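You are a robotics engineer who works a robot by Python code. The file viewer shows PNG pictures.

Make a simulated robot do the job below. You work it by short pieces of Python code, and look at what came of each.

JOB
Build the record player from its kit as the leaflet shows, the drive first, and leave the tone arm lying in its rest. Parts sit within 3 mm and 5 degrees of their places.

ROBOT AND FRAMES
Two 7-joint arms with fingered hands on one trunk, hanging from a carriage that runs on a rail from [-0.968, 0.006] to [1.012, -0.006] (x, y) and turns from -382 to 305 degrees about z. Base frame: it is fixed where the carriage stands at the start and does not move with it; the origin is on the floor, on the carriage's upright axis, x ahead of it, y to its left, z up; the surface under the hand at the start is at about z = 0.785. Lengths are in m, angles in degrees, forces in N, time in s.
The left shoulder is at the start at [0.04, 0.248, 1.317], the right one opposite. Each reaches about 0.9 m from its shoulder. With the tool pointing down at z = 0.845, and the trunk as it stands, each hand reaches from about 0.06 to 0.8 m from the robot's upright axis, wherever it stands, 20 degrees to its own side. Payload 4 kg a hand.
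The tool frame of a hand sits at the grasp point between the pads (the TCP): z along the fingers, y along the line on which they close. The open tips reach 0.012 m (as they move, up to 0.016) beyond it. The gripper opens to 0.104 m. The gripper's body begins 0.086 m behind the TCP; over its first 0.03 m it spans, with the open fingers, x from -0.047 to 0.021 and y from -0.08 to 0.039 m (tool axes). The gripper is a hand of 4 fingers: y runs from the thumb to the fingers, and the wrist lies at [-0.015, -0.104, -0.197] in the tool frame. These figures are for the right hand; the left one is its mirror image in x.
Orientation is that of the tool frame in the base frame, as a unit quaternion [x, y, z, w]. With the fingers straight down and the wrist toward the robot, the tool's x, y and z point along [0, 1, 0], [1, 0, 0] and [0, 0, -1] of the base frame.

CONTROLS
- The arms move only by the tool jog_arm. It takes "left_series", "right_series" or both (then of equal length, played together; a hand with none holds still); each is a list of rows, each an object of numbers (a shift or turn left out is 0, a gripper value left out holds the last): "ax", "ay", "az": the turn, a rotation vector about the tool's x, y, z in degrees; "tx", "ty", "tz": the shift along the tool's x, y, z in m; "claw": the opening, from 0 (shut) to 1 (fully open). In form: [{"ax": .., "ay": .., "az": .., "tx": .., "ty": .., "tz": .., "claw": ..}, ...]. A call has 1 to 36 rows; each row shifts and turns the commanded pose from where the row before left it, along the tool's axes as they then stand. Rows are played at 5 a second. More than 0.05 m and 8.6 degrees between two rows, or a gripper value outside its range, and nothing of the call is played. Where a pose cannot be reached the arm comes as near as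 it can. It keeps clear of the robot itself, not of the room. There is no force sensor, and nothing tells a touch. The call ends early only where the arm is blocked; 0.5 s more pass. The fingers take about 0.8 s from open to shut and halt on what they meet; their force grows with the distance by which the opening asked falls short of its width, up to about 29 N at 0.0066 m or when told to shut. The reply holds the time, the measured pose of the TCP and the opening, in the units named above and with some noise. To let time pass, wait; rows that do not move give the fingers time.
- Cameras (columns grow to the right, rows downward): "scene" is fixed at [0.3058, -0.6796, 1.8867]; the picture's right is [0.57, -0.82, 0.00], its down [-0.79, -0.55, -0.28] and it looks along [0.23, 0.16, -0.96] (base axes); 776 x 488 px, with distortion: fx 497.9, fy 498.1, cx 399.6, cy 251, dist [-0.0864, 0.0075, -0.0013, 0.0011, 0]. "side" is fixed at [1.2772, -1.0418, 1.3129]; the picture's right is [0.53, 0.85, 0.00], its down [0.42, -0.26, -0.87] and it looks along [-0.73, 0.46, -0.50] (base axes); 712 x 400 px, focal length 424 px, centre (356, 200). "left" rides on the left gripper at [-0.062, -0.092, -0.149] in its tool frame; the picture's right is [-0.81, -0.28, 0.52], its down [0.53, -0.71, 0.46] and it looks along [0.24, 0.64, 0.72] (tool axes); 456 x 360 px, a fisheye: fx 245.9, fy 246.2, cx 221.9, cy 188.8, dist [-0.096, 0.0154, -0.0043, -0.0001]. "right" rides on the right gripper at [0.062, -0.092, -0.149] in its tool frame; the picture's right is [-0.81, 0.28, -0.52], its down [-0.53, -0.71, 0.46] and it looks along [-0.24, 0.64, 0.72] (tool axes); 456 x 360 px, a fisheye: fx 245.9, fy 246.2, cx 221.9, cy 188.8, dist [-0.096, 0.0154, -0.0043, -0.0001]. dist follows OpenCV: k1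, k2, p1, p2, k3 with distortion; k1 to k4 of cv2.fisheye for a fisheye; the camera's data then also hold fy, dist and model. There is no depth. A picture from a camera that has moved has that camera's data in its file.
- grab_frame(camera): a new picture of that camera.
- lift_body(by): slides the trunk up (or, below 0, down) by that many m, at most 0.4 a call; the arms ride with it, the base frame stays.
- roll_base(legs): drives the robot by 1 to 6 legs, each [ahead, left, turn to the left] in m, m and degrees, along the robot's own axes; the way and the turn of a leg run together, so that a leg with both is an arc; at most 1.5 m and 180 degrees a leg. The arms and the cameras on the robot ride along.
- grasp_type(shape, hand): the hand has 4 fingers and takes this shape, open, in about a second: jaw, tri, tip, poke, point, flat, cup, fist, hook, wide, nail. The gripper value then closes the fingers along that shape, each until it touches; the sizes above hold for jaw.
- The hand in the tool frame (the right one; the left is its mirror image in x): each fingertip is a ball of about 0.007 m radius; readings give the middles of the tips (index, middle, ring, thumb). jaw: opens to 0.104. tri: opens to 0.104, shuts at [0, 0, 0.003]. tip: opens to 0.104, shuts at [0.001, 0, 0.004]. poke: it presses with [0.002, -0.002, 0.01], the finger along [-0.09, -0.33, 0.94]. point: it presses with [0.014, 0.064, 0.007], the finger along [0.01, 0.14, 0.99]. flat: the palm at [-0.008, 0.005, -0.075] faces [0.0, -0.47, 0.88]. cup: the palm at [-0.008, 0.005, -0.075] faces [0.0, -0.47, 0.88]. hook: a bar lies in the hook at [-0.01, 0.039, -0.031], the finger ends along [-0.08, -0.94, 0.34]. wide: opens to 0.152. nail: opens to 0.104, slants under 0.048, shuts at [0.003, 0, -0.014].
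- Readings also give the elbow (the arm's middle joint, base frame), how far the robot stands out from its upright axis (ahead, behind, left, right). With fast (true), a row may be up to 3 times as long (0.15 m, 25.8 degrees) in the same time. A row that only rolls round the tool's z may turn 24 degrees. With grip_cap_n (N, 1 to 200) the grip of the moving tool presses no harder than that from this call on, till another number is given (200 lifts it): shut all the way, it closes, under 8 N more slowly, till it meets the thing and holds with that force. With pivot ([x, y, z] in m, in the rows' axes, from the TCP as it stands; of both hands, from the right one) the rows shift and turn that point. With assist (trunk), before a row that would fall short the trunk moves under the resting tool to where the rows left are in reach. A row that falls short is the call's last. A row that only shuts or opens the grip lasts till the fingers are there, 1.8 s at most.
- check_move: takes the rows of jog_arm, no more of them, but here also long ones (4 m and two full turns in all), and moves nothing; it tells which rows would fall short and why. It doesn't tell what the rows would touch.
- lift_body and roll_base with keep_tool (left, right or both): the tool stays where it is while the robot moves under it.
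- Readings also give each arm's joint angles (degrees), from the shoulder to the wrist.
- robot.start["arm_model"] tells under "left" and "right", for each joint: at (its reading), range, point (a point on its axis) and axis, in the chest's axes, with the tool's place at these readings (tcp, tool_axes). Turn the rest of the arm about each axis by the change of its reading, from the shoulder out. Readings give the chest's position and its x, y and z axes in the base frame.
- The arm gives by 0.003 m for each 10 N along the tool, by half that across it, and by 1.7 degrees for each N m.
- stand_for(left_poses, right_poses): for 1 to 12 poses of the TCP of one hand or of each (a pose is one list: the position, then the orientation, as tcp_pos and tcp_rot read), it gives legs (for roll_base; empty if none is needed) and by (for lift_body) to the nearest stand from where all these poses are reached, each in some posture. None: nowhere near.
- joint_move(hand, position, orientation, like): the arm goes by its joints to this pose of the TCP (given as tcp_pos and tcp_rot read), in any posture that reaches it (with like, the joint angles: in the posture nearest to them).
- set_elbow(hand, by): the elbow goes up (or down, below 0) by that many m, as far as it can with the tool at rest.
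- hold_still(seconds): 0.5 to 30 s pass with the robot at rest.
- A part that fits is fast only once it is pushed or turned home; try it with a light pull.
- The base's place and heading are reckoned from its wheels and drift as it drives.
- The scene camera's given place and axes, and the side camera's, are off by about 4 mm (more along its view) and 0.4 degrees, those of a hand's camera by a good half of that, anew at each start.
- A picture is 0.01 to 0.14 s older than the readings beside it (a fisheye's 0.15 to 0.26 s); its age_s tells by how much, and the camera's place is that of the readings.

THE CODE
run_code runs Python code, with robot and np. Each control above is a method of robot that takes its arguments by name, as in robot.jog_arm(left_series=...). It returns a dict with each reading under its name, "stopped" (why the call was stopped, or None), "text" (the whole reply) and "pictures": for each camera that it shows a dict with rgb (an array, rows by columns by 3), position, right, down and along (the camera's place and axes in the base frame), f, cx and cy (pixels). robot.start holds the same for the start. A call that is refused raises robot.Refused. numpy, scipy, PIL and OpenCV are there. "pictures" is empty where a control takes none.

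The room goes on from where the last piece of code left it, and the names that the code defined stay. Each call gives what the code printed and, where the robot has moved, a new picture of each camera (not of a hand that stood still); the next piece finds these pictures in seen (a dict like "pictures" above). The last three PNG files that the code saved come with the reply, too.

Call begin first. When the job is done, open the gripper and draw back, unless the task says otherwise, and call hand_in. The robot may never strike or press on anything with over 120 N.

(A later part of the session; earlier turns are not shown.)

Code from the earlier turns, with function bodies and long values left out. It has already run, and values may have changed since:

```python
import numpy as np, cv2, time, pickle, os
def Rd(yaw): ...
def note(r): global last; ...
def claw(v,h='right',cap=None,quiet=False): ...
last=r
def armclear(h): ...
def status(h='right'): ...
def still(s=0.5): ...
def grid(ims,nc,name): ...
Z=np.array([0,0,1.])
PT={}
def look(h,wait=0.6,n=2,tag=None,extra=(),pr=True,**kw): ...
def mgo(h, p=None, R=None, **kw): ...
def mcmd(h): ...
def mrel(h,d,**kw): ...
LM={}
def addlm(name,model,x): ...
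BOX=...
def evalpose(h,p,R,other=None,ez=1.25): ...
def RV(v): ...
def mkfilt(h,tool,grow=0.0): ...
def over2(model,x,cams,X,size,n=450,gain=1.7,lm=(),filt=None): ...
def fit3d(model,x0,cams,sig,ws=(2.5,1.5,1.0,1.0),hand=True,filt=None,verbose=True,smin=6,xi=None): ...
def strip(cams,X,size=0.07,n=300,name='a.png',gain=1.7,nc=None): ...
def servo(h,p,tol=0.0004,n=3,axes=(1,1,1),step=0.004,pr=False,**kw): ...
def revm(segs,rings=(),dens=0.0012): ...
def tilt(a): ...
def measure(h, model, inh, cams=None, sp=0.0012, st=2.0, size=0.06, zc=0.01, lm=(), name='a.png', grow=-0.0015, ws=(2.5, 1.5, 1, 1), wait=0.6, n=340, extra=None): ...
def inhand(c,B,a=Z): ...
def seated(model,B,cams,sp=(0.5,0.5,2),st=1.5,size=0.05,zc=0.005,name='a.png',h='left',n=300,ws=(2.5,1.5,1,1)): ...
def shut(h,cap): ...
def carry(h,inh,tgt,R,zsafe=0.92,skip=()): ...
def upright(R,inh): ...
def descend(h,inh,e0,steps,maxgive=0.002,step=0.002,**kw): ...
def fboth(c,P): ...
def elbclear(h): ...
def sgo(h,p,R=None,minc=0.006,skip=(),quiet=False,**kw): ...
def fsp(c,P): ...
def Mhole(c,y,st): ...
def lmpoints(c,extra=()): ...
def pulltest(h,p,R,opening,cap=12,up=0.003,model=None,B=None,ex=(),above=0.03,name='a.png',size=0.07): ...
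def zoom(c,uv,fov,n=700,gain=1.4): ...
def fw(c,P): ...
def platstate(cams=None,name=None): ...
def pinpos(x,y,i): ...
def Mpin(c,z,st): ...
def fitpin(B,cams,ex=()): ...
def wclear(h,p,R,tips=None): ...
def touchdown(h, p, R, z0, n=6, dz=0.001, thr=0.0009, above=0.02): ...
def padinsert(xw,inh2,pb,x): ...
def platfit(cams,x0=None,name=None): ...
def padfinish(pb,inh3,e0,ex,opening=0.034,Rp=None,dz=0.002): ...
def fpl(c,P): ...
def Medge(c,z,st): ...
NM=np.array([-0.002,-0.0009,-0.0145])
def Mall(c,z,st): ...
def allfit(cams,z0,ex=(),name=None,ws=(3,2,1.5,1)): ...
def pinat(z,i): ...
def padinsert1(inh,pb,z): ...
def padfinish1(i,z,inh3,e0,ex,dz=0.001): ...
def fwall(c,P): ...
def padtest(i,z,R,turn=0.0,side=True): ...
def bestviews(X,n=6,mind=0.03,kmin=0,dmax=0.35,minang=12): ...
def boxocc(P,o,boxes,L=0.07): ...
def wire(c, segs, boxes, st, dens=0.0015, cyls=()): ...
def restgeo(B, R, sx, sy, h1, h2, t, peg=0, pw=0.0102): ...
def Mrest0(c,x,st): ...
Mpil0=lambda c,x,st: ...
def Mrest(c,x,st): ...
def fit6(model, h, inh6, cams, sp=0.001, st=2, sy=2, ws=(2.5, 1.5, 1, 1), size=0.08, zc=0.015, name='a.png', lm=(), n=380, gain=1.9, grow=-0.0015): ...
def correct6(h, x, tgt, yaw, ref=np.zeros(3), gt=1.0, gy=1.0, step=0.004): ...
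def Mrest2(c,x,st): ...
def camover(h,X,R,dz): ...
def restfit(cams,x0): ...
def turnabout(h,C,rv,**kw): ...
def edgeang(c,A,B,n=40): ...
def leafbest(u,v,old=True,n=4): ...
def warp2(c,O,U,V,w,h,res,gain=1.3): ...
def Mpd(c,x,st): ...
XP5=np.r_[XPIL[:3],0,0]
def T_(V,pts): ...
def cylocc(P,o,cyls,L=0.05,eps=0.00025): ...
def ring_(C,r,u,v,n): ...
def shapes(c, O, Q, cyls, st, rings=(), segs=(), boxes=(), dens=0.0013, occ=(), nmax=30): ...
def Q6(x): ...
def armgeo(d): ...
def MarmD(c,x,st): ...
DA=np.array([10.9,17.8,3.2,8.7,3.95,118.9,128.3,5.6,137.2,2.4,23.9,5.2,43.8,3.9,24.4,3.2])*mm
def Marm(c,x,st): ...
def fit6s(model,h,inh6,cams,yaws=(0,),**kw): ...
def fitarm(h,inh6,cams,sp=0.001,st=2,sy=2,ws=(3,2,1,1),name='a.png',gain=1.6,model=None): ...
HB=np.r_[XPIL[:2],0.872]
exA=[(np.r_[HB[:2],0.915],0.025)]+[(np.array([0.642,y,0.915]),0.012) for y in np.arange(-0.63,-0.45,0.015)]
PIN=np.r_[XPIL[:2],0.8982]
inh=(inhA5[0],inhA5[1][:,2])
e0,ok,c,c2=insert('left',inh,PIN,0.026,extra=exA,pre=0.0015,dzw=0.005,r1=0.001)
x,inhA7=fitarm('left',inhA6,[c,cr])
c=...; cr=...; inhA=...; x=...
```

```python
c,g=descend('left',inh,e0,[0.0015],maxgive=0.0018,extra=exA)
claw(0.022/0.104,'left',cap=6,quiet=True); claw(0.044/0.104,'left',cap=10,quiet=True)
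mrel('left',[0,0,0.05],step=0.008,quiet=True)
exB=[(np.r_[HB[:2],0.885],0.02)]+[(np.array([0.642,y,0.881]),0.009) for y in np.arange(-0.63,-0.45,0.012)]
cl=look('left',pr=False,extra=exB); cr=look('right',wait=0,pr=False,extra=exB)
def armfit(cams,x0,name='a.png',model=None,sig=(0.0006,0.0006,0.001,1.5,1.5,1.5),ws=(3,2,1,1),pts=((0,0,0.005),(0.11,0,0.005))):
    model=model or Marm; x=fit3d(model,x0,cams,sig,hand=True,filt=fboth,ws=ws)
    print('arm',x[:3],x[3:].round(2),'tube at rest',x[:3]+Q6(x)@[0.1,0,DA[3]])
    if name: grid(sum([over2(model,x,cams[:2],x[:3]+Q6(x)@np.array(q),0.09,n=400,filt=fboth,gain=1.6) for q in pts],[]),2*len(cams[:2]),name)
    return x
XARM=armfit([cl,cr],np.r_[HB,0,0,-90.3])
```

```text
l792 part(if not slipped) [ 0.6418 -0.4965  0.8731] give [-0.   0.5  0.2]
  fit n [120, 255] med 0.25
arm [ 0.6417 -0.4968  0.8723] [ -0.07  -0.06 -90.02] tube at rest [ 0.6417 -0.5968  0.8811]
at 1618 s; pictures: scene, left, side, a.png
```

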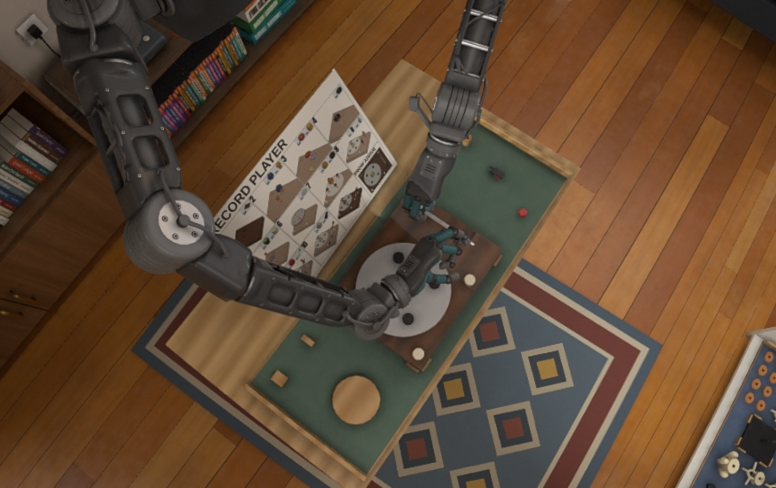

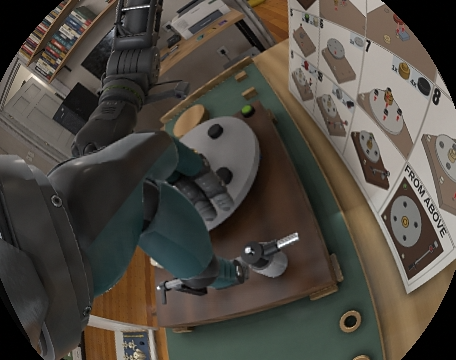

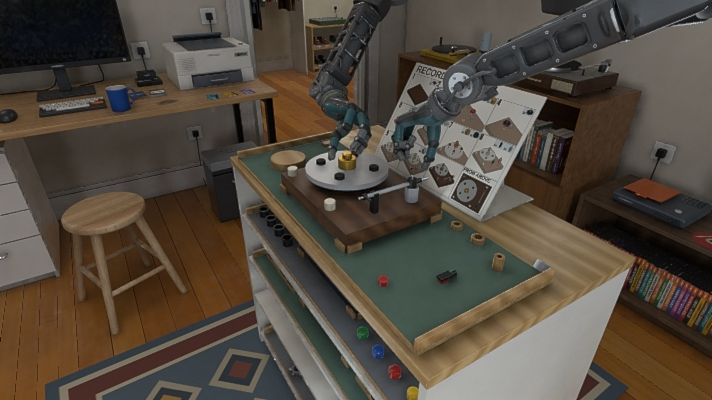

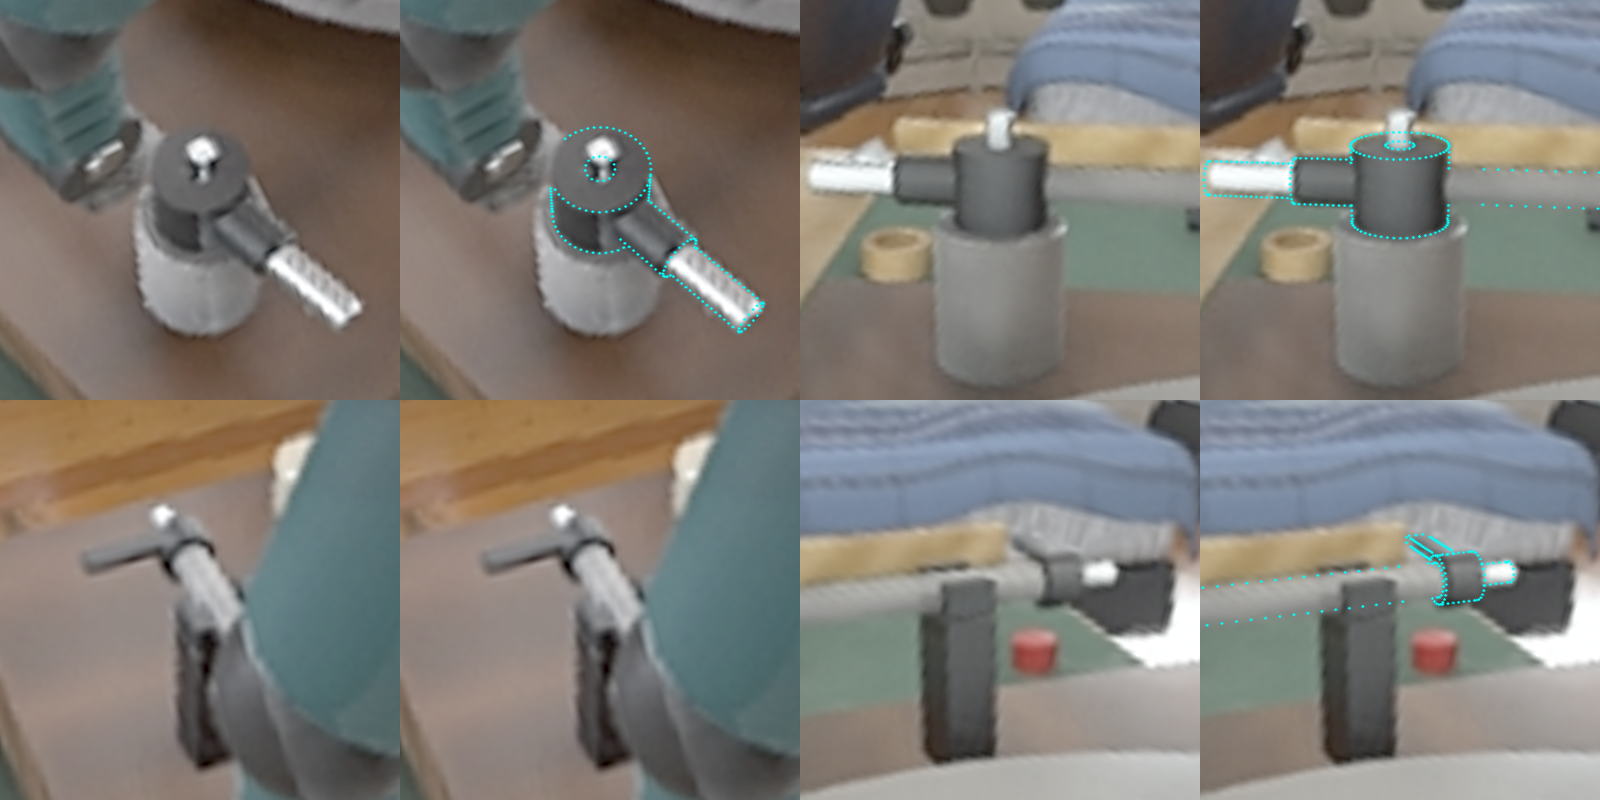

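```python
BOX['tonearm']=(0.634,0.668,-0.636,-0.451,0.888)
Mpil3=revm([(0,0.0333,0.0151)],(),0.0014); addlm('pillar_in',Mpil3,XP5)
note(robot.grasp_type(shape='tip',hand='left')); claw(0.008/0.104,'left',cap=5,quiet=True); still(0.5); ft=np.array(last['left_fingertips']); print(ft)
Rt=Rd(-172); mid=(ft[0]+ft[3])/2; HTOP=XARM[:3]+DA[1]*Z
pt=HTOP+0.007*Z-Rt@mid; print(pt)
mgo('left',pt+0.016*Z,Rt,step=0.008,quiet=True); c=servo('left',pt+0.012*Z,tol=0.0005,n=3,extra=exB)
cr=look('right',wait=0,pr=False,extra=exB); strip([c,cr],HTOP+0.005*Z,0.07,450,'a.png',1.6)
```

```text
[[-0.0013  0.0117  0.0039]
 [ 0.0093 -0.0045 -0.0479]
 [ 0.0253 -0.0067 -0.056 ]
 [ 0.0003 -0.0123  0.0029]]
[ 0.6415 -0.4974  0.9005]
l796 servo err [-0.1  -0.18  0.22] (161, 39, 0.09)
at 1625 s; pictures: scene, left, side, a.png
```

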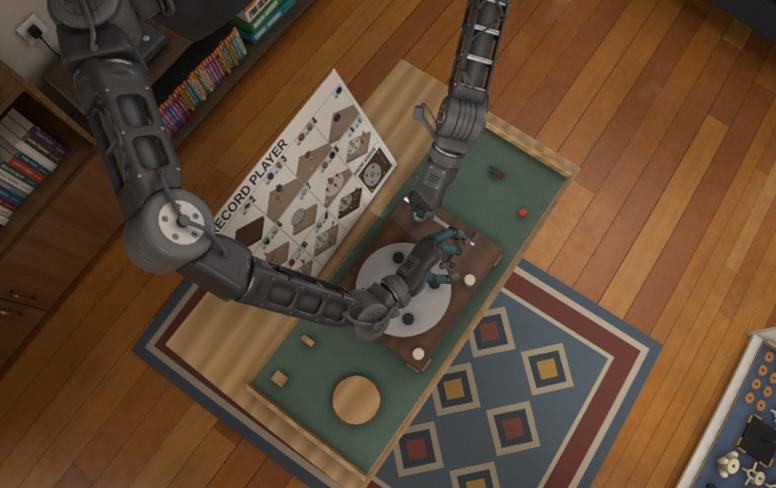

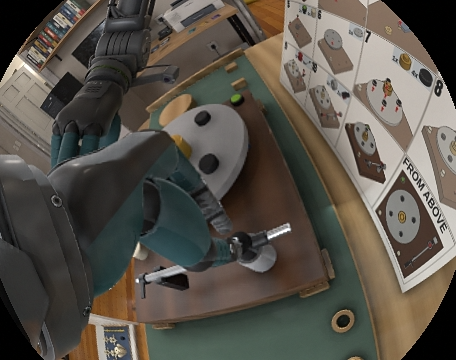

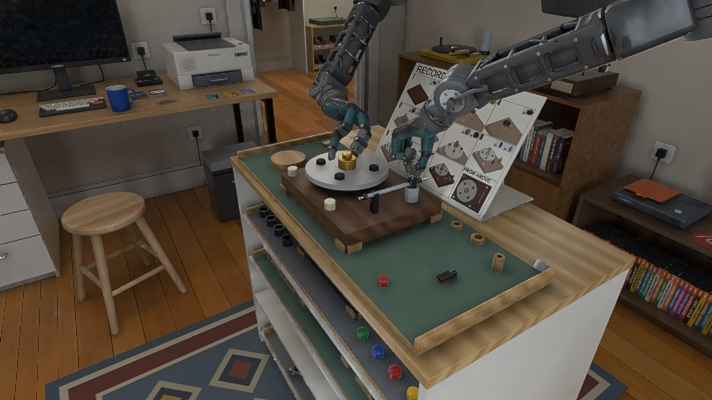

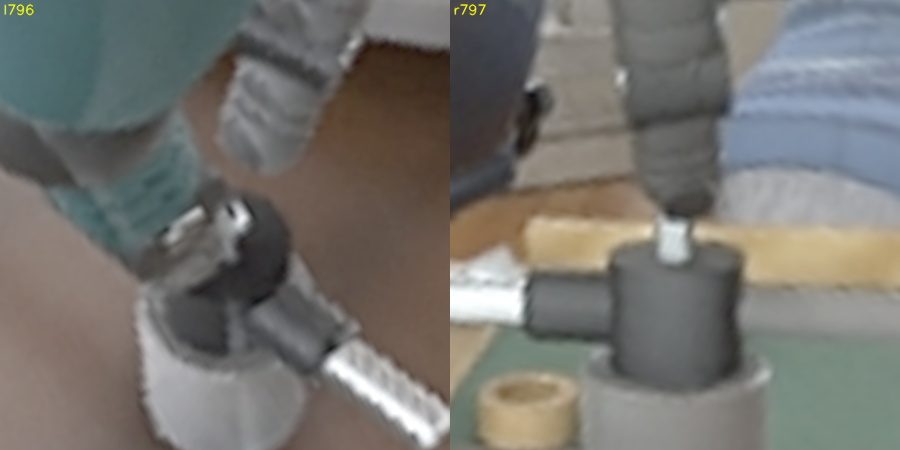

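```python
mrel('left',[0,0,-0.009],step=0.003,quiet=True,check=False); claw(0.004/0.104,'left',cap=5,quiet=True); still(0.5); print(last['left_fingertips'])
c=look('left',pr=False,extra=exB); e0=c['tool'][0]-c['cmd'][0]; os=[]
for d in (0.003,0.002,0.002,0.001):
    mrel('left',[0,0,-d],step=0.0015,quiet=True,check=False); c=look('left',pr=False,extra=exB); g=c['tool'][0]-c['cmd'][0]-e0
    print('z',c['tool'][0][2].round(4),'give',(g*1e3).round(1),last['left_fingertips'][0],last['left_fingertips'][3])
    if g[2]>0.0037: break
os=[c,look('right',wait=0,pr=False,extra=exB)]
claw(0.012/0.104,'left',cap=5,quiet=True) if False else None
mrel('left',[0,0,0.006],step=0.002,quiet=True,check=False); claw(0.014/0.104,'left',cap=5,quiet=True); mrel('left',[0,0,0.04],step=0.008,quiet=True)
strip(os,HTOP+0.002*Z,0.07,450,'b.png',1.6)
cl=look('left',pr=False,extra=exB); cr=look('right',wait=0,pr=False,extra=exB); XARM=armfit([cl,cr],XARM)
```

```text
[[-0.001, 0.0079, 0.0039], [0.0081, -0.0035, -0.0493], [0.0248, -0.0077, -0.0578], [0.0001, -0.0094, 0.002]]
z 0.9029 give [-0.4 -0.5  2.6] [-0.0017, 0.007, 0.003] [0.0001, -0.0094, 0.002]
z 0.903 give [-0.5 -0.6  4.7] [-0.0017, 0.007, 0.003] [0.0006, -0.0097, 0.0032]
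  fit n [134, 253] med 0.28
arm [ 0.6418 -0.4966  0.8724] [ -0.     0.36 -90.11] tube at rest [ 0.6417 -0.5966  0.8811]
at 1635 s; pictures: scene, left, side, b.png, a.png
```

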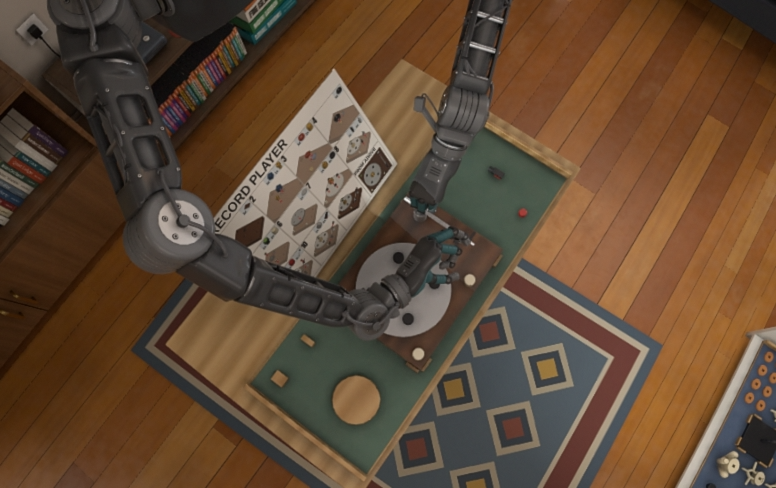

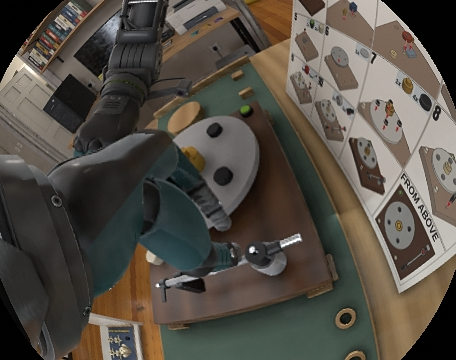

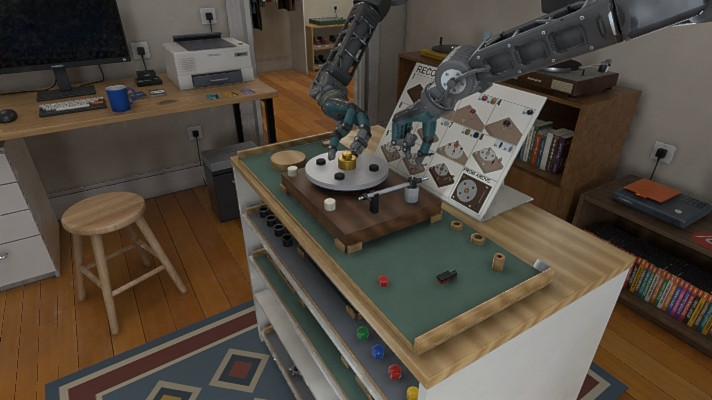

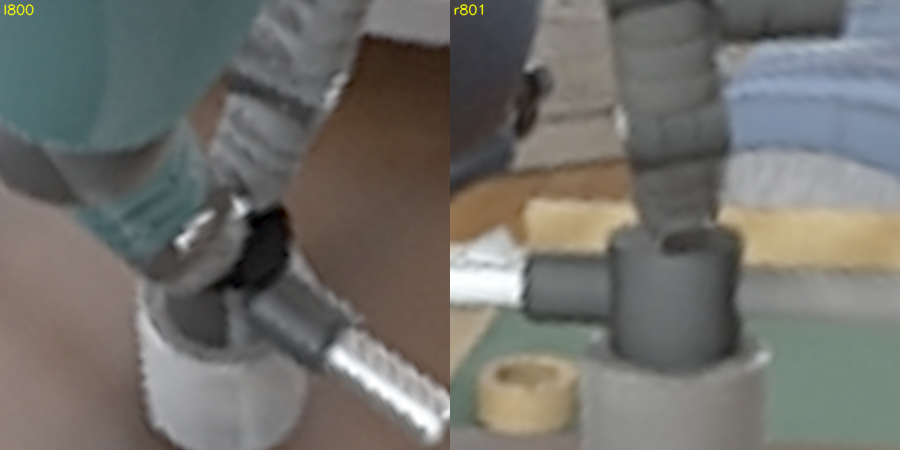

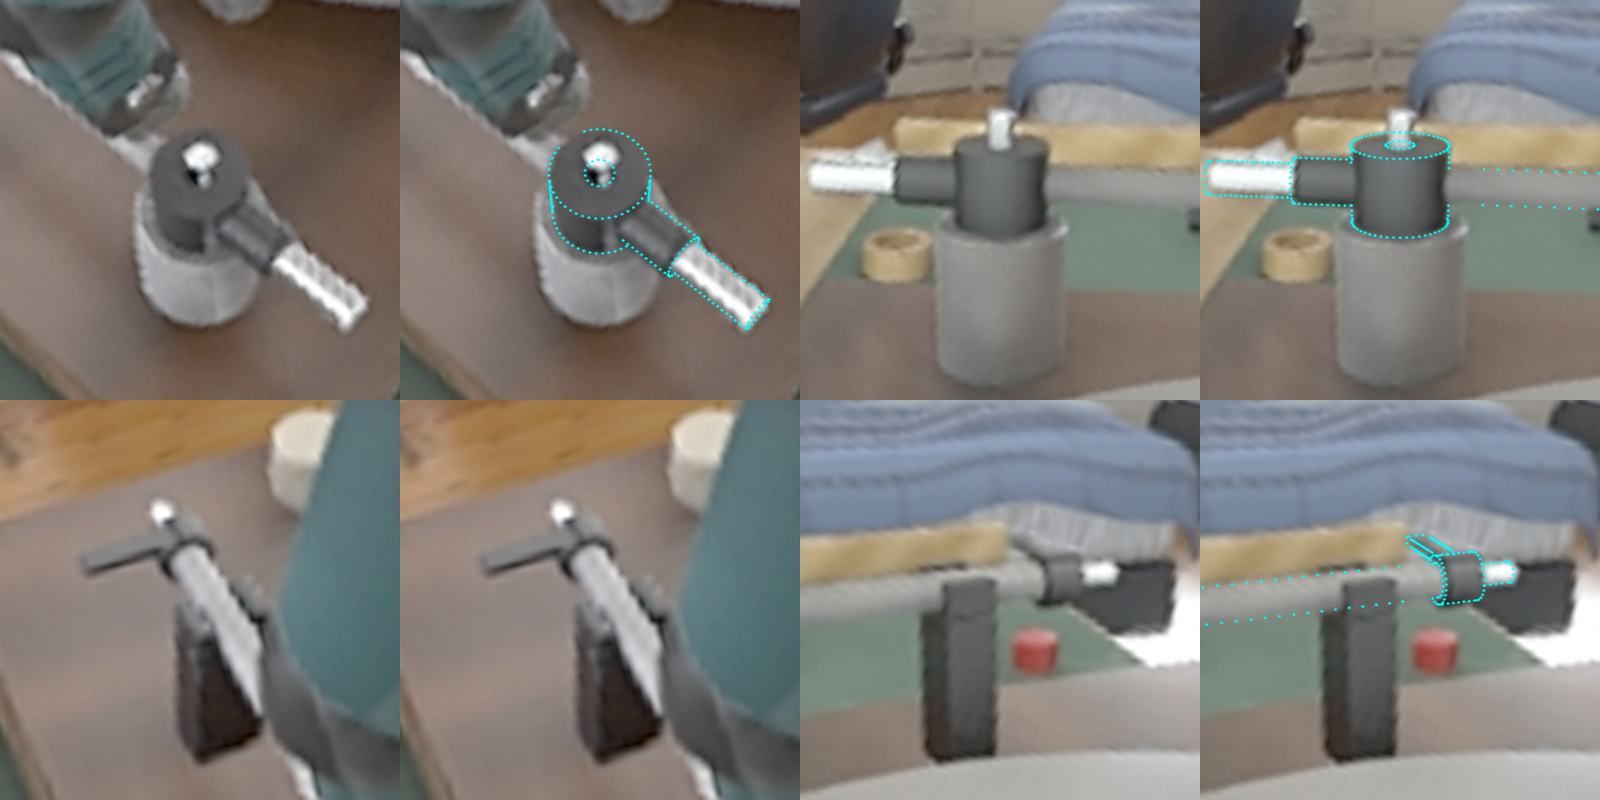

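```python
claw(0.0068/0.104,'left',cap=5,quiet=True); still(0.5); ft=np.array(last['left_fingertips']); print(ft[[0,3]])
mid=(ft[0]+ft[3])/2; pt=HTOP+0.007*Z-Rt@mid
mgo('left',pt+0.013*Z,Rt,step=0.008,quiet=True); c=servo('left',pt+0.011*Z,tol=0.0005,n=3,extra=exB); e0=c['tool'][0]-c['cmd'][0]
for d in (0.008,0.003,0.002,0.002,0.001):
    mrel('left',[0,0,-d],step=0.002,quiet=True,check=False); c=look('left',pr=False,extra=exB); g=c['tool'][0]-c['cmd'][0]-e0
    print('z',c['tool'][0][2].round(4),'give',(g*1e3).round(1),last['left_fingertips'][0],last['left_fingertips'][3])
    if g[2]>0.0037: break
os=[c,look('right',wait=0,pr=False,extra=exB)]
mrel('left',[0,0,0.006],step=0.002,quiet=True,check=False); claw(0.016/0.104,'left',cap=5,quiet=True); mrel('left',[0,0,0.04],step=0.008,quiet=True)
strip(os,HTOP+0.002*Z,0.07,450,'b.png',1.6)
cl=look('left',pr=False,extra=exB); cr=look('right',wait=0,pr=False,extra=exB); XARM=armfit([cl,cr],XARM,name=None)
```

```text
[[-0.0016  0.0101  0.0038]
 [-0.0002 -0.0108  0.0035]]
l805 servo err [0.46 0.25 0.38] (154, 40, 0.08)
z 0.9039 give [ 0.4 -0.8 -0.3] [-0.0016, 0.0101, 0.0038] [0.0005, -0.0117, 0.0027]
z 0.9018 give [ 0.3 -1.1  0.7] [-0.0016, 0.0101, 0.0038] [0.0005, -0.0117, 0.0027]
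z 0.9017 give [-0.4 -1.4  2.6] [-0.0006, 0.0085, 0.0048] [-0.0007, -0.0109, 0.0028]
z 0.9012 give [-0.8 -2.   4.1] [-0.0008, 0.008, 0.0032] [0.0002, -0.0103, 0.0025]
  fit n [137, 255] med 0.27
arm [ 0.6419 -0.4966  0.8724] [  0.03   0.57 -90.08] tube at rest [ 0.6418 -0.5966  0.881 ]
at 1650 s; pictures: scene, side, b.png
```

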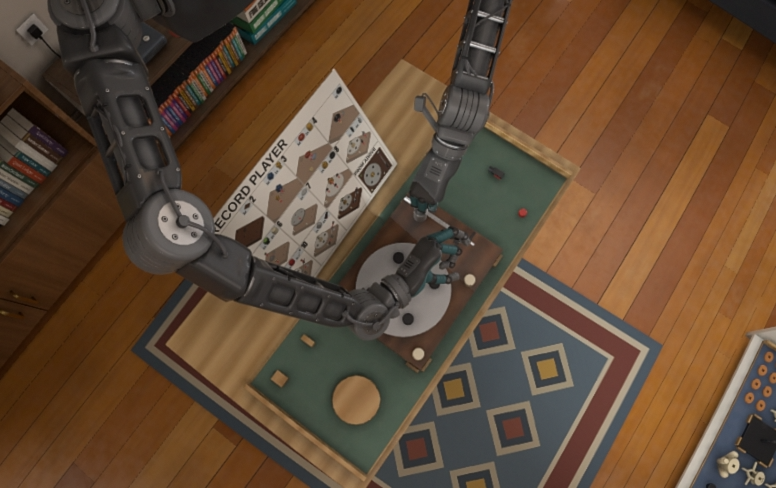

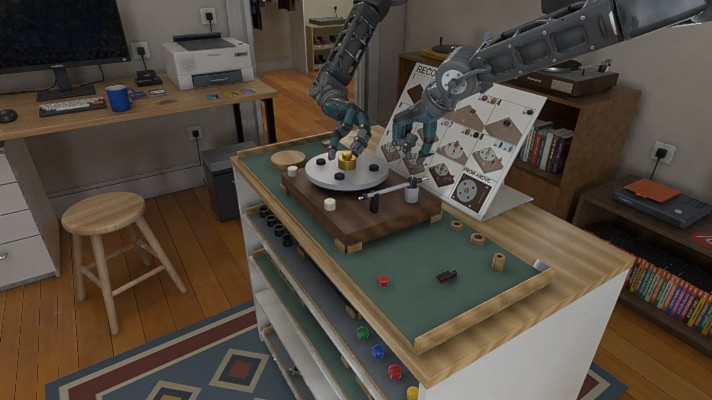

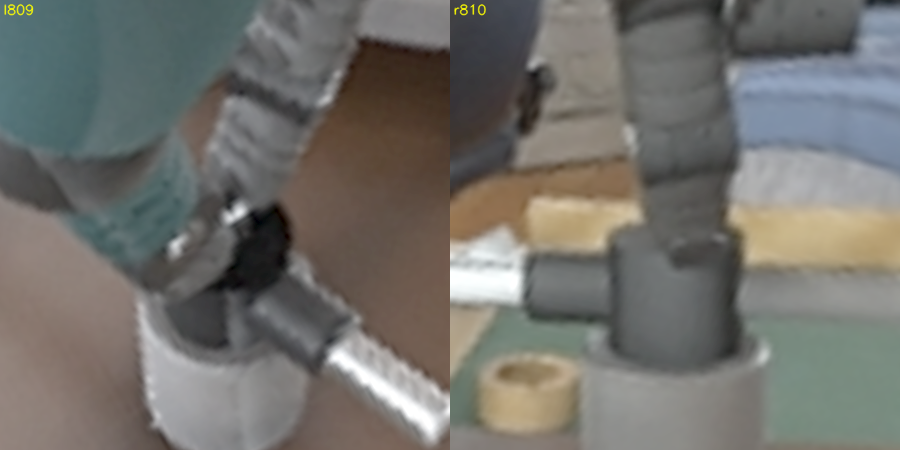

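```python
addlm('tonearm',Marm,XARM)
print(PT['cap'],NM,last['chest position'])
for yw in (-100,-115,-130,-145):
    R=Rd(yw); p=np.r_[PT['cap'][:2],0.789+0.0145+0.006]-R@np.r_[NM[:2],0]; print(yw,evalpose('left',p,R,None,1.17))
```

```text
[ 0.7989 -0.6823  0.806   0.0085  0.0116] [-0.002  -0.0009 -0.0145] [0.7109, -0.0053, 1.3444]
-100 {'env': (np.float64(-0.009), 'table'), 'pair': np.float64(0.115), 'q': array([  63.,   13., -102.,   47.,   46.,  -31.,   56.]), 'e': np.float64(0.0), 'aenv': np.float64(0.143), 'apair': np.float64(0.172), 'elb': array([ 1.  , -0.33,  1.19])}
-115 {'env': (np.float64(-0.009), 'table'), 'pair': np.float64(0.144), 'q': array([ 62.,  14., -99.,  43.,  67., -24.,  21.]), 'e': np.float64(0.0), 'aenv': np.float64(0.143), 'apair': np.float64(0.196), 'elb': array([ 1.  , -0.33,  1.19])}
-130 {'env': (np.float64(-0.009), 'table'), 'pair': np.float64(0.172), 'q': array([  63.,   11., -101.,   35.,  106.,  -24.,  -28.]), 'e': np.float64(0.0), 'aenv': np.float64(0.143), 'apair': np.float64(0.215), 'elb': array([ 0.99, -0.33,  1.19])}
-145 {'env': (np.float64(-0.009), 'table'), 'pair': np.float64(0.18), 'q': array([  62.,    0., -106.,   10.,  142.,  -38.,  -72.]), 'e': np.float64(0.0026), 'aenv': np.float64(0.144), 'apair': np.float64(0.231), 'elb': array([ 0.93, -0.33,  1.18])}
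at 1650 s; pictures: none, as the robot has not moved
```

```python
mrel('left',[0.03,0,0.02],quiet=True)
note(robot.grasp_type(shape='nail',hand='left')); claw(0.029/0.104,'left',cap=6,quiet=True)
RC=Rd(-110); CP=np.r_[PT['cap'][:2],0.7948]; pc_=np.r_[(CP-RC@NM)[:2],0.789]
sgo('left',[0.79,-0.58,0.96],Rd(-130)); sgo('left',np.r_[pc_[:2]+[0,0.02],0.90],RC)
r=note(robot.lift_body(by=-0.04,keep_tool='both')); print(r['stopped'],last['chest position']); status('left'); status('right'); print(elbclear('right'))
sgo('left',np.r_[pc_[:2],0.835],RC); c=look('left'); c_a=c
Mcap=revm([(0,0.0116,0.0085)],(),0.001)
xc=seated(Mcap,CP,[c],sp=(1,1,0.2),st=0.3,size=0.05,n=450)
```

```text
L t 1655.9 pos [ 0.7895 -0.5819  0.9594] err [-0.5 -1.4 -0.6] rot [-0.   0.3  0.1] w 0.0289 q [90, 35, -119, 94, 62, -28, 40] chz 1.3403 elbz 1.329 clr 0.328 
L t 1657.0 pos [ 0.8018 -0.666   0.898 ] err [ 1.3 -1.7 -2. ] rot [ 0.1 -0.2  0.2] w 0.0289 q [80, 24, -115, 70, 56, -31, 55] chz 1.3399 elbz 1.2719 clr 0.350 
None [0.7123, -0.0046, 1.302]
L t 1658.2 pos [ 0.8013 -0.665   0.8996] err [ 0.8 -0.7 -0.4] rot [-0.3 -0.2  0.1] w 0.0289 q [84, 26, -115, 75, 58, -34, 54] chz 1.302 elbz 1.2593 clr 0.350 
R t 1658.2 pos [ 0.5722 -0.6285  0.9608] err [-0.5 -0.5  0.5] rot [-0.1  0.1  0.3] w 0.0566 q [82, 40, -126, 71, 36, 51, 0] chz 1.302 elbz 1.2496 clr 0.204 
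0.196239440619137
L t 1659.1 pos [ 0.8012 -0.6839  0.8339] err [ 0.7  0.4 -1.1] rot [-0.2 -0.2 -0. ] w 0.0289 q [76, 19, -115, 60, 61, -27, 48] chz 1.3022 elbz 1.2139 clr 0.334 
l813 tool [ 0.801  -0.6848  0.8347] -cmd [ 0.52 -1.   -0.29] [-0.27 -0.24  0.1 ] -avg [ 0.14 -0.66  0.57] q (402, 0, 0.12)
seated [ 0.7987 -0.682   0.7948] d [-0.17  0.33  0.02] tilt [-0.1 -0. ]
at 1660 s; pictures: scene, left, side, a.png
```

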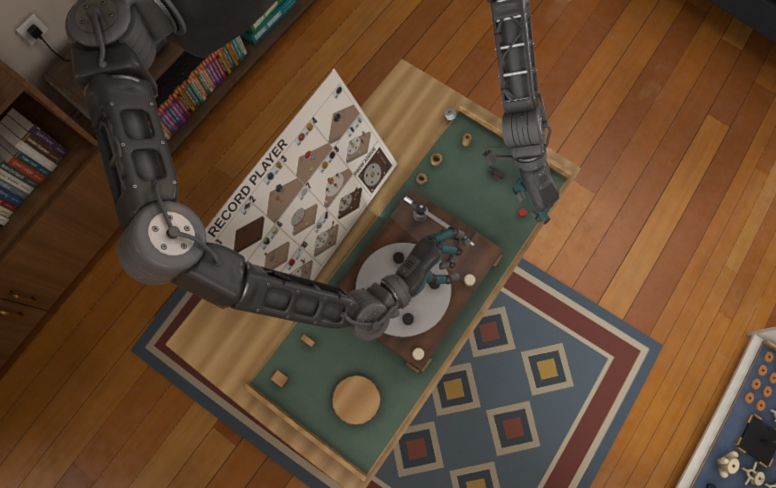

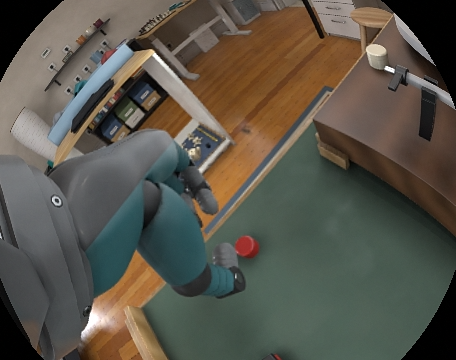

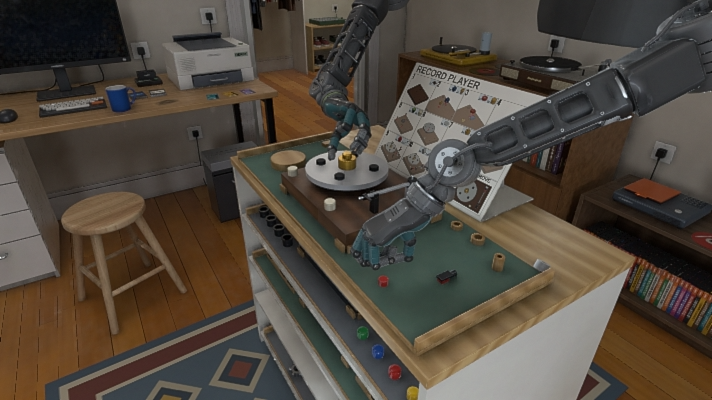

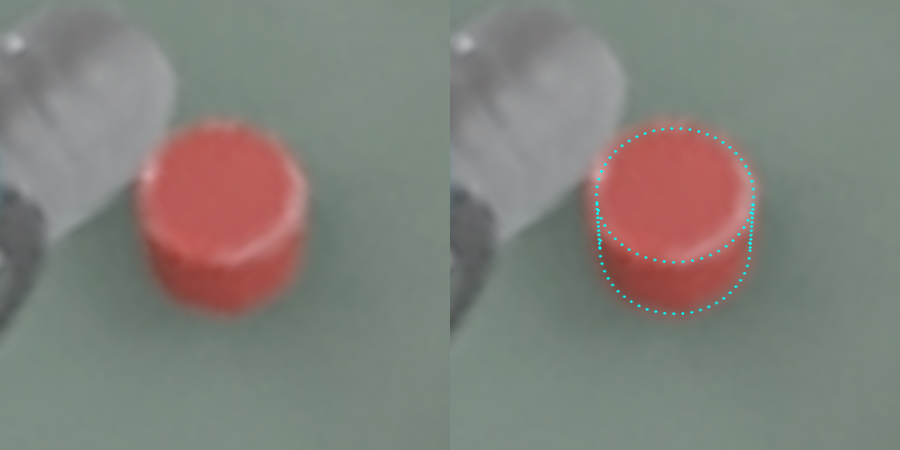

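```python
Mcap=revm([(0,0.012,0.009)],(),0.001); xc=seated(Mcap,CP,[c_a],sp=(1,1,0.2),st=0.3,name=None)
pc_=np.r_[(xc[:3]-RC@NM)[:2],0.789]
c=touchdown('left',pc_,RC,0.7915,n=5,above=0.02)
LM.pop('cap',None); c0=c; shut('left',6); c1=look('left',pr=False,wait=0)
mrel('left',[0,0,0.024],step=0.006,quiet=True); c2=look('left',pr=False); print(last['left_width'],last['left_fingertips'])
strip([c0,c1,c2],lambda c:c['tool'][0]+c['tool'][1]@[0,0,-0.012],0.06,450,'a.png',1.4)
```

```text
seated [ 0.7991 -0.6821  0.7948] d [ 0.2   0.25 -0.05] tilt [-0.1  0. ]
l816 servo err [-0.32 -0.15  0.43] (219, 0, 0.1)
  z 0.7908 give [-0.1 -0.2 -0.1] xy [-0.4 -0.3] [-0.0017, 0.0211, -0.0139] [-0.0018, -0.022, -0.0154]
  z 0.7898 give [-0.1  0.1 -0.1] xy [-0.4 -0. ] [-0.0017, 0.0211, -0.0139] [-0.0018, -0.022, -0.0154]
  z 0.7888 give [-0.2 -0.  -0.1] xy [-0.5 -0.2] [-0.0017, 0.0211, -0.0139] [-0.0018, -0.022, -0.0154]
  z 0.7883 give [-0.  -0.6  0.3] xy [-0.4 -0.7] [-0.0017, 0.0211, -0.0139] [-0.002, -0.0237, -0.0148]
  z 0.7886 give [-0.2 -0.6  1.7] xy [-0.5 -0.7] [-0.0017, 0.0211, -0.0139] [-0.002, -0.0237, -0.0148]
shut 0.0128 [[-0.0035, 0.0136, -0.0146], [0.0094, -0.0034, -0.0584], [0.0248, -0.0059, -0.0637], [-0.0034, -0.0152, -0.016]]
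0.0127 [[-0.003, 0.013, -0.0129], [0.0094, -0.0034, -0.0584], [0.0241, -0.0038, -0.066], [-0.0034, -0.0152, -0.016]]
at 1674 s; pictures: scene, left, side, a.png
```

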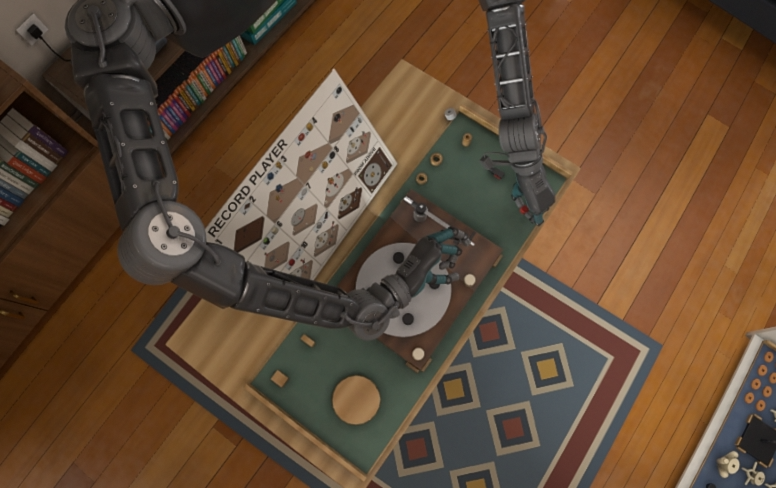

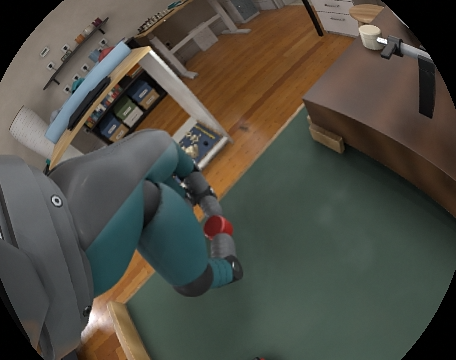

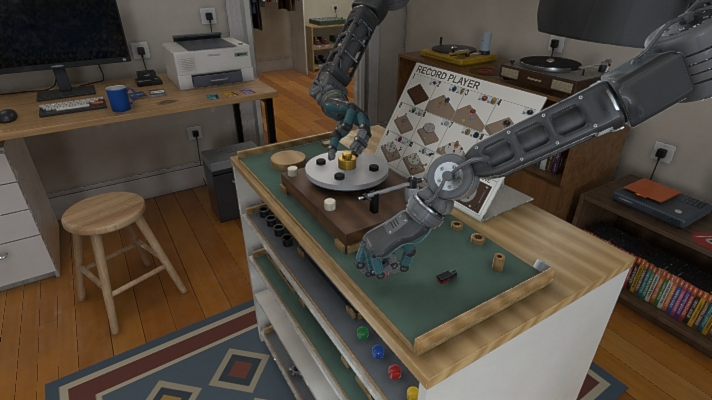

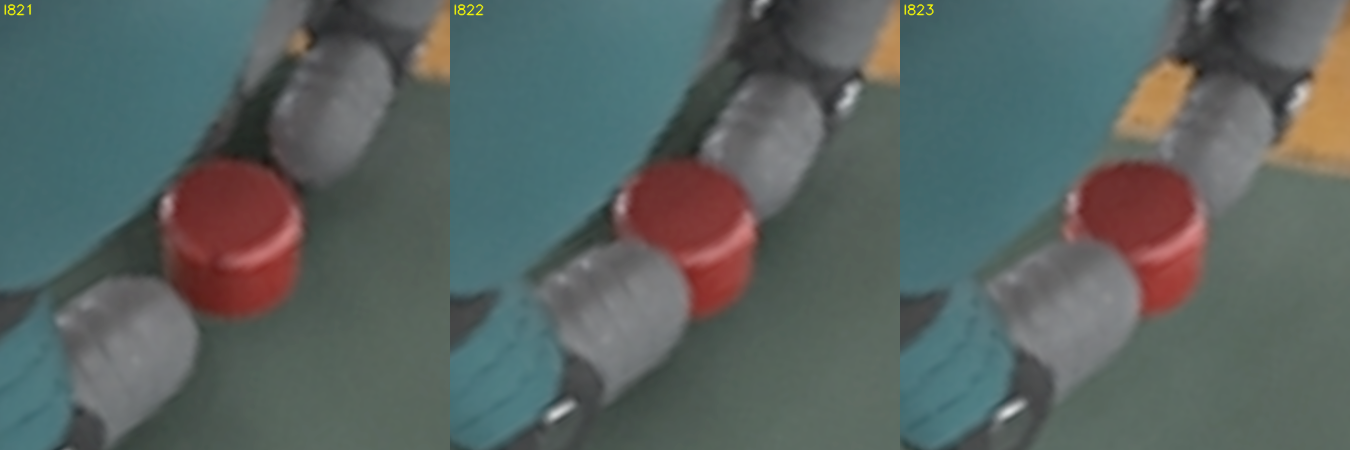

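```python
inhC=inhand(c0,xc[:3]); print(inhC)
x,inhC,cams=measure('left',Mcap,inhC,cams=[c2],size=0.05,zc=0.005,st=3,sp=0.0008,n=400,name='b.png')
mgo('left',np.r_[mcmd('left')[0][:2]+[0,0.02],0.90],step=0.012,quiet=True)
r=note(robot.lift_body(by=0.04,keep_tool='both')); print(r['stopped'])
RC2=upright(Rd(-115),inhC); print(tilt(RC2[:,2]*-1))
carry('left',inhC,PIN+0.012*Z,RC2,zsafe=0.935); print(elbclear('left'),armclear('left'))
exC=[(PIN+0.014*Z,0.014)]
cl=look('left',pr=False,extra=exC); cr=look('right',wait=0,pr=False,extra=exC)
x,inhC2,cams=measure('left',Mcap,inhC,cams=[cl,cr],size=0.06,zc=-0.002,st=3,sp=0.001,n=400,lm=('tonearm',))
```

```text
(array([-0.0018, -0.0017, -0.0061]), array([ 0.0039,  0.004 , -1.    ]))
  fit n [54] med 0.21
l823 part [ 0.7981 -0.6809  0.8162] tilt [4.8 7. ] in hand [-2.6 -1.5 -5.7] tool-cmd [ 0.5 -1.  -2. ] [(282, 0, 0.1)]
None
[-5.6199 -6.6665]
L t 1680.6 pos [ 0.6443 -0.5023  0.9024] err [ 0.2 -2.2 -2.6] rot [-0.1 -0.   0.2] w 0.0125 q [78, 11, -116, 93, 29, -61, 84] chz 1.3406 elbz 1.2602 clr 0.176 
0.21067382088420766 0.1762452372803451
  fit n [43, 61] med 0.26
l824 part [ 0.642  -0.499   0.9071] tilt [ 1.8 -3. ] in hand [-2.7 -1.7 -5.3] tool-cmd [ 0.1 -2.5 -2.7] [(441, 7, 0.09), (548, 0, 0.07)]
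at 1681 s; pictures: scene, left, side, b.png, a.png
```

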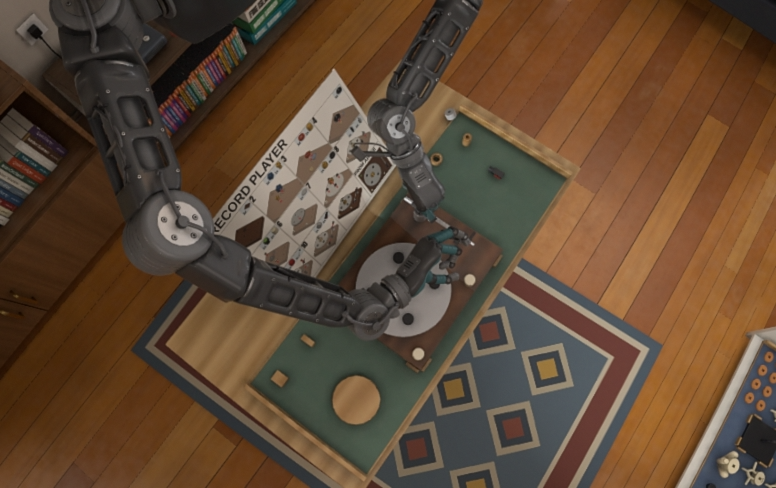

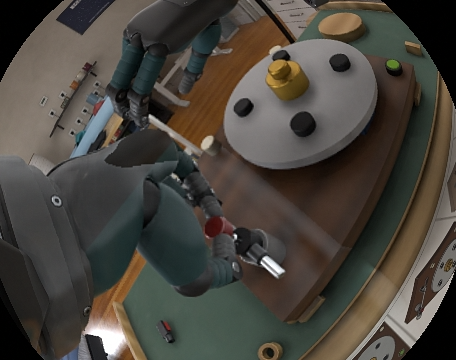

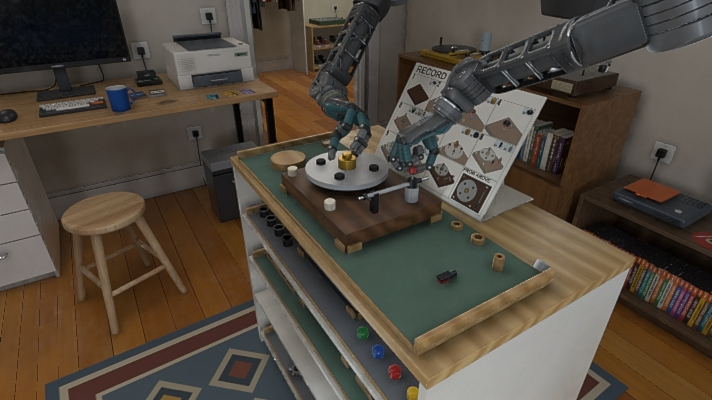

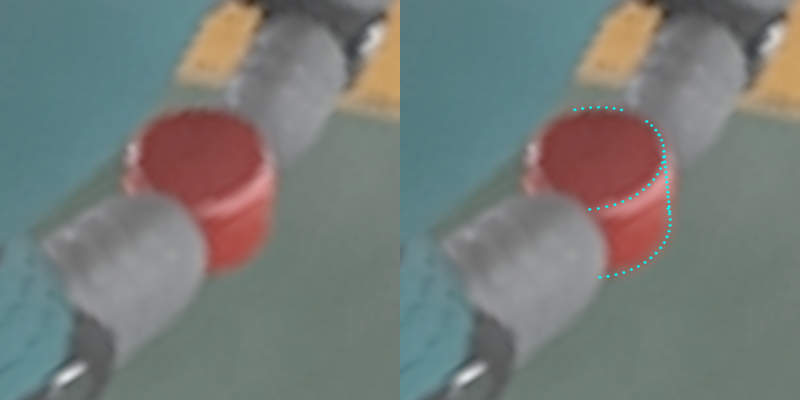

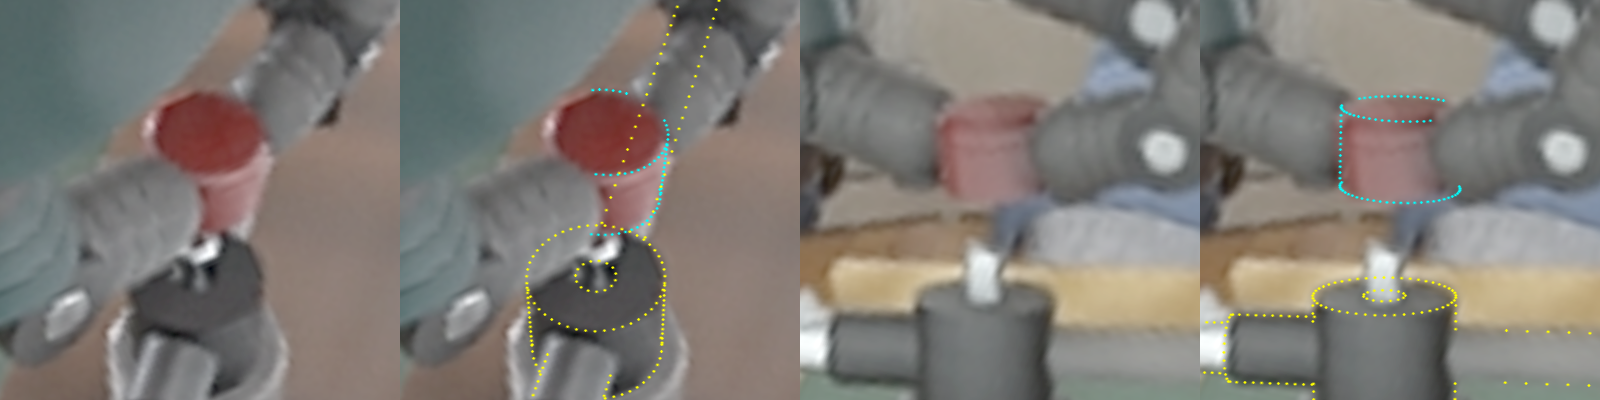

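```python
def capgeo(d):
    r,h,rt,ch=d
    return dict(cyls=[((0,0,0),(0,0,h-ch),r)],rings=[((0,0,h),(0,0,1),rt)],occ=[((0,0,h-ch-0.001),(0,0,h),rt)],dens=0.001)
def McapD(c,x,st): return shapes(c,x[:3],RV([x[3],x[4],0]),st=st,**capgeo(x[5:]))
cs=[c_a,c0]
xd=fit3d(McapD,np.r_[xc[:3],0,0,0.009,0.012,0.0078,0.0013],cs,[0.0005,0.0005,0.0002,0.01,0.01,0.0004,0.0006,0.0005,0.0005],hand=False,filt=mkfilt('left',c0['tool'],-0.002),ws=(1.5,1,0.7))
print(xd); DC=xd[5:].copy()
def Mcap2(c,x,st): return shapes(c,x[:3],RV([x[3],x[4],0]),st=st,**capgeo(DC))
ims=over2(McapD,xd,cs,xd[:3]+0.006*Z,0.035,n=400,gain=1.3)
inh0=inhand(c0,xd[:3])
x1,i1,_=measure('left',Mcap2,inh0,cams=[c2],size=0.035,zc=0.005,st=3,sp=0.0008,n=400,name='b.png',ws=(1.5,1,0.7))
x2,i2,_=measure('left',Mcap2,inh0,cams=[cl,cr],size=0.035,zc=0.005,st=4,sp=0.0008,n=400,name='c.png',ws=(1.5,1,0.7))
grid(ims,4,'a.png')
```

```text
fit n [75, 103] med 0.16
[ 0.799  -0.6825  0.7948  0.      0.      0.009   0.0122  0.0078  0.0015]
  fit n [72] med 0.16
l823 part [ 0.7982 -0.6815  0.8167] tilt [1.6 0.3] in hand [-2.3 -1.  -6.2] tool-cmd [ 0.5 -1.  -2. ] [(282, 0, 0.1)]
  fit n [60, 77] med 0.19
l824 part [ 0.6418 -0.4997  0.9074] tilt [-4.3 -5.2] in hand [-2.4 -1.  -5.6] tool-cmd [ 0.1 -2.5 -2.7] [(441, 7, 0.09), (548, 0, 0.07)]
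at 1681 s; pictures: b.png, c.png, a.png
```

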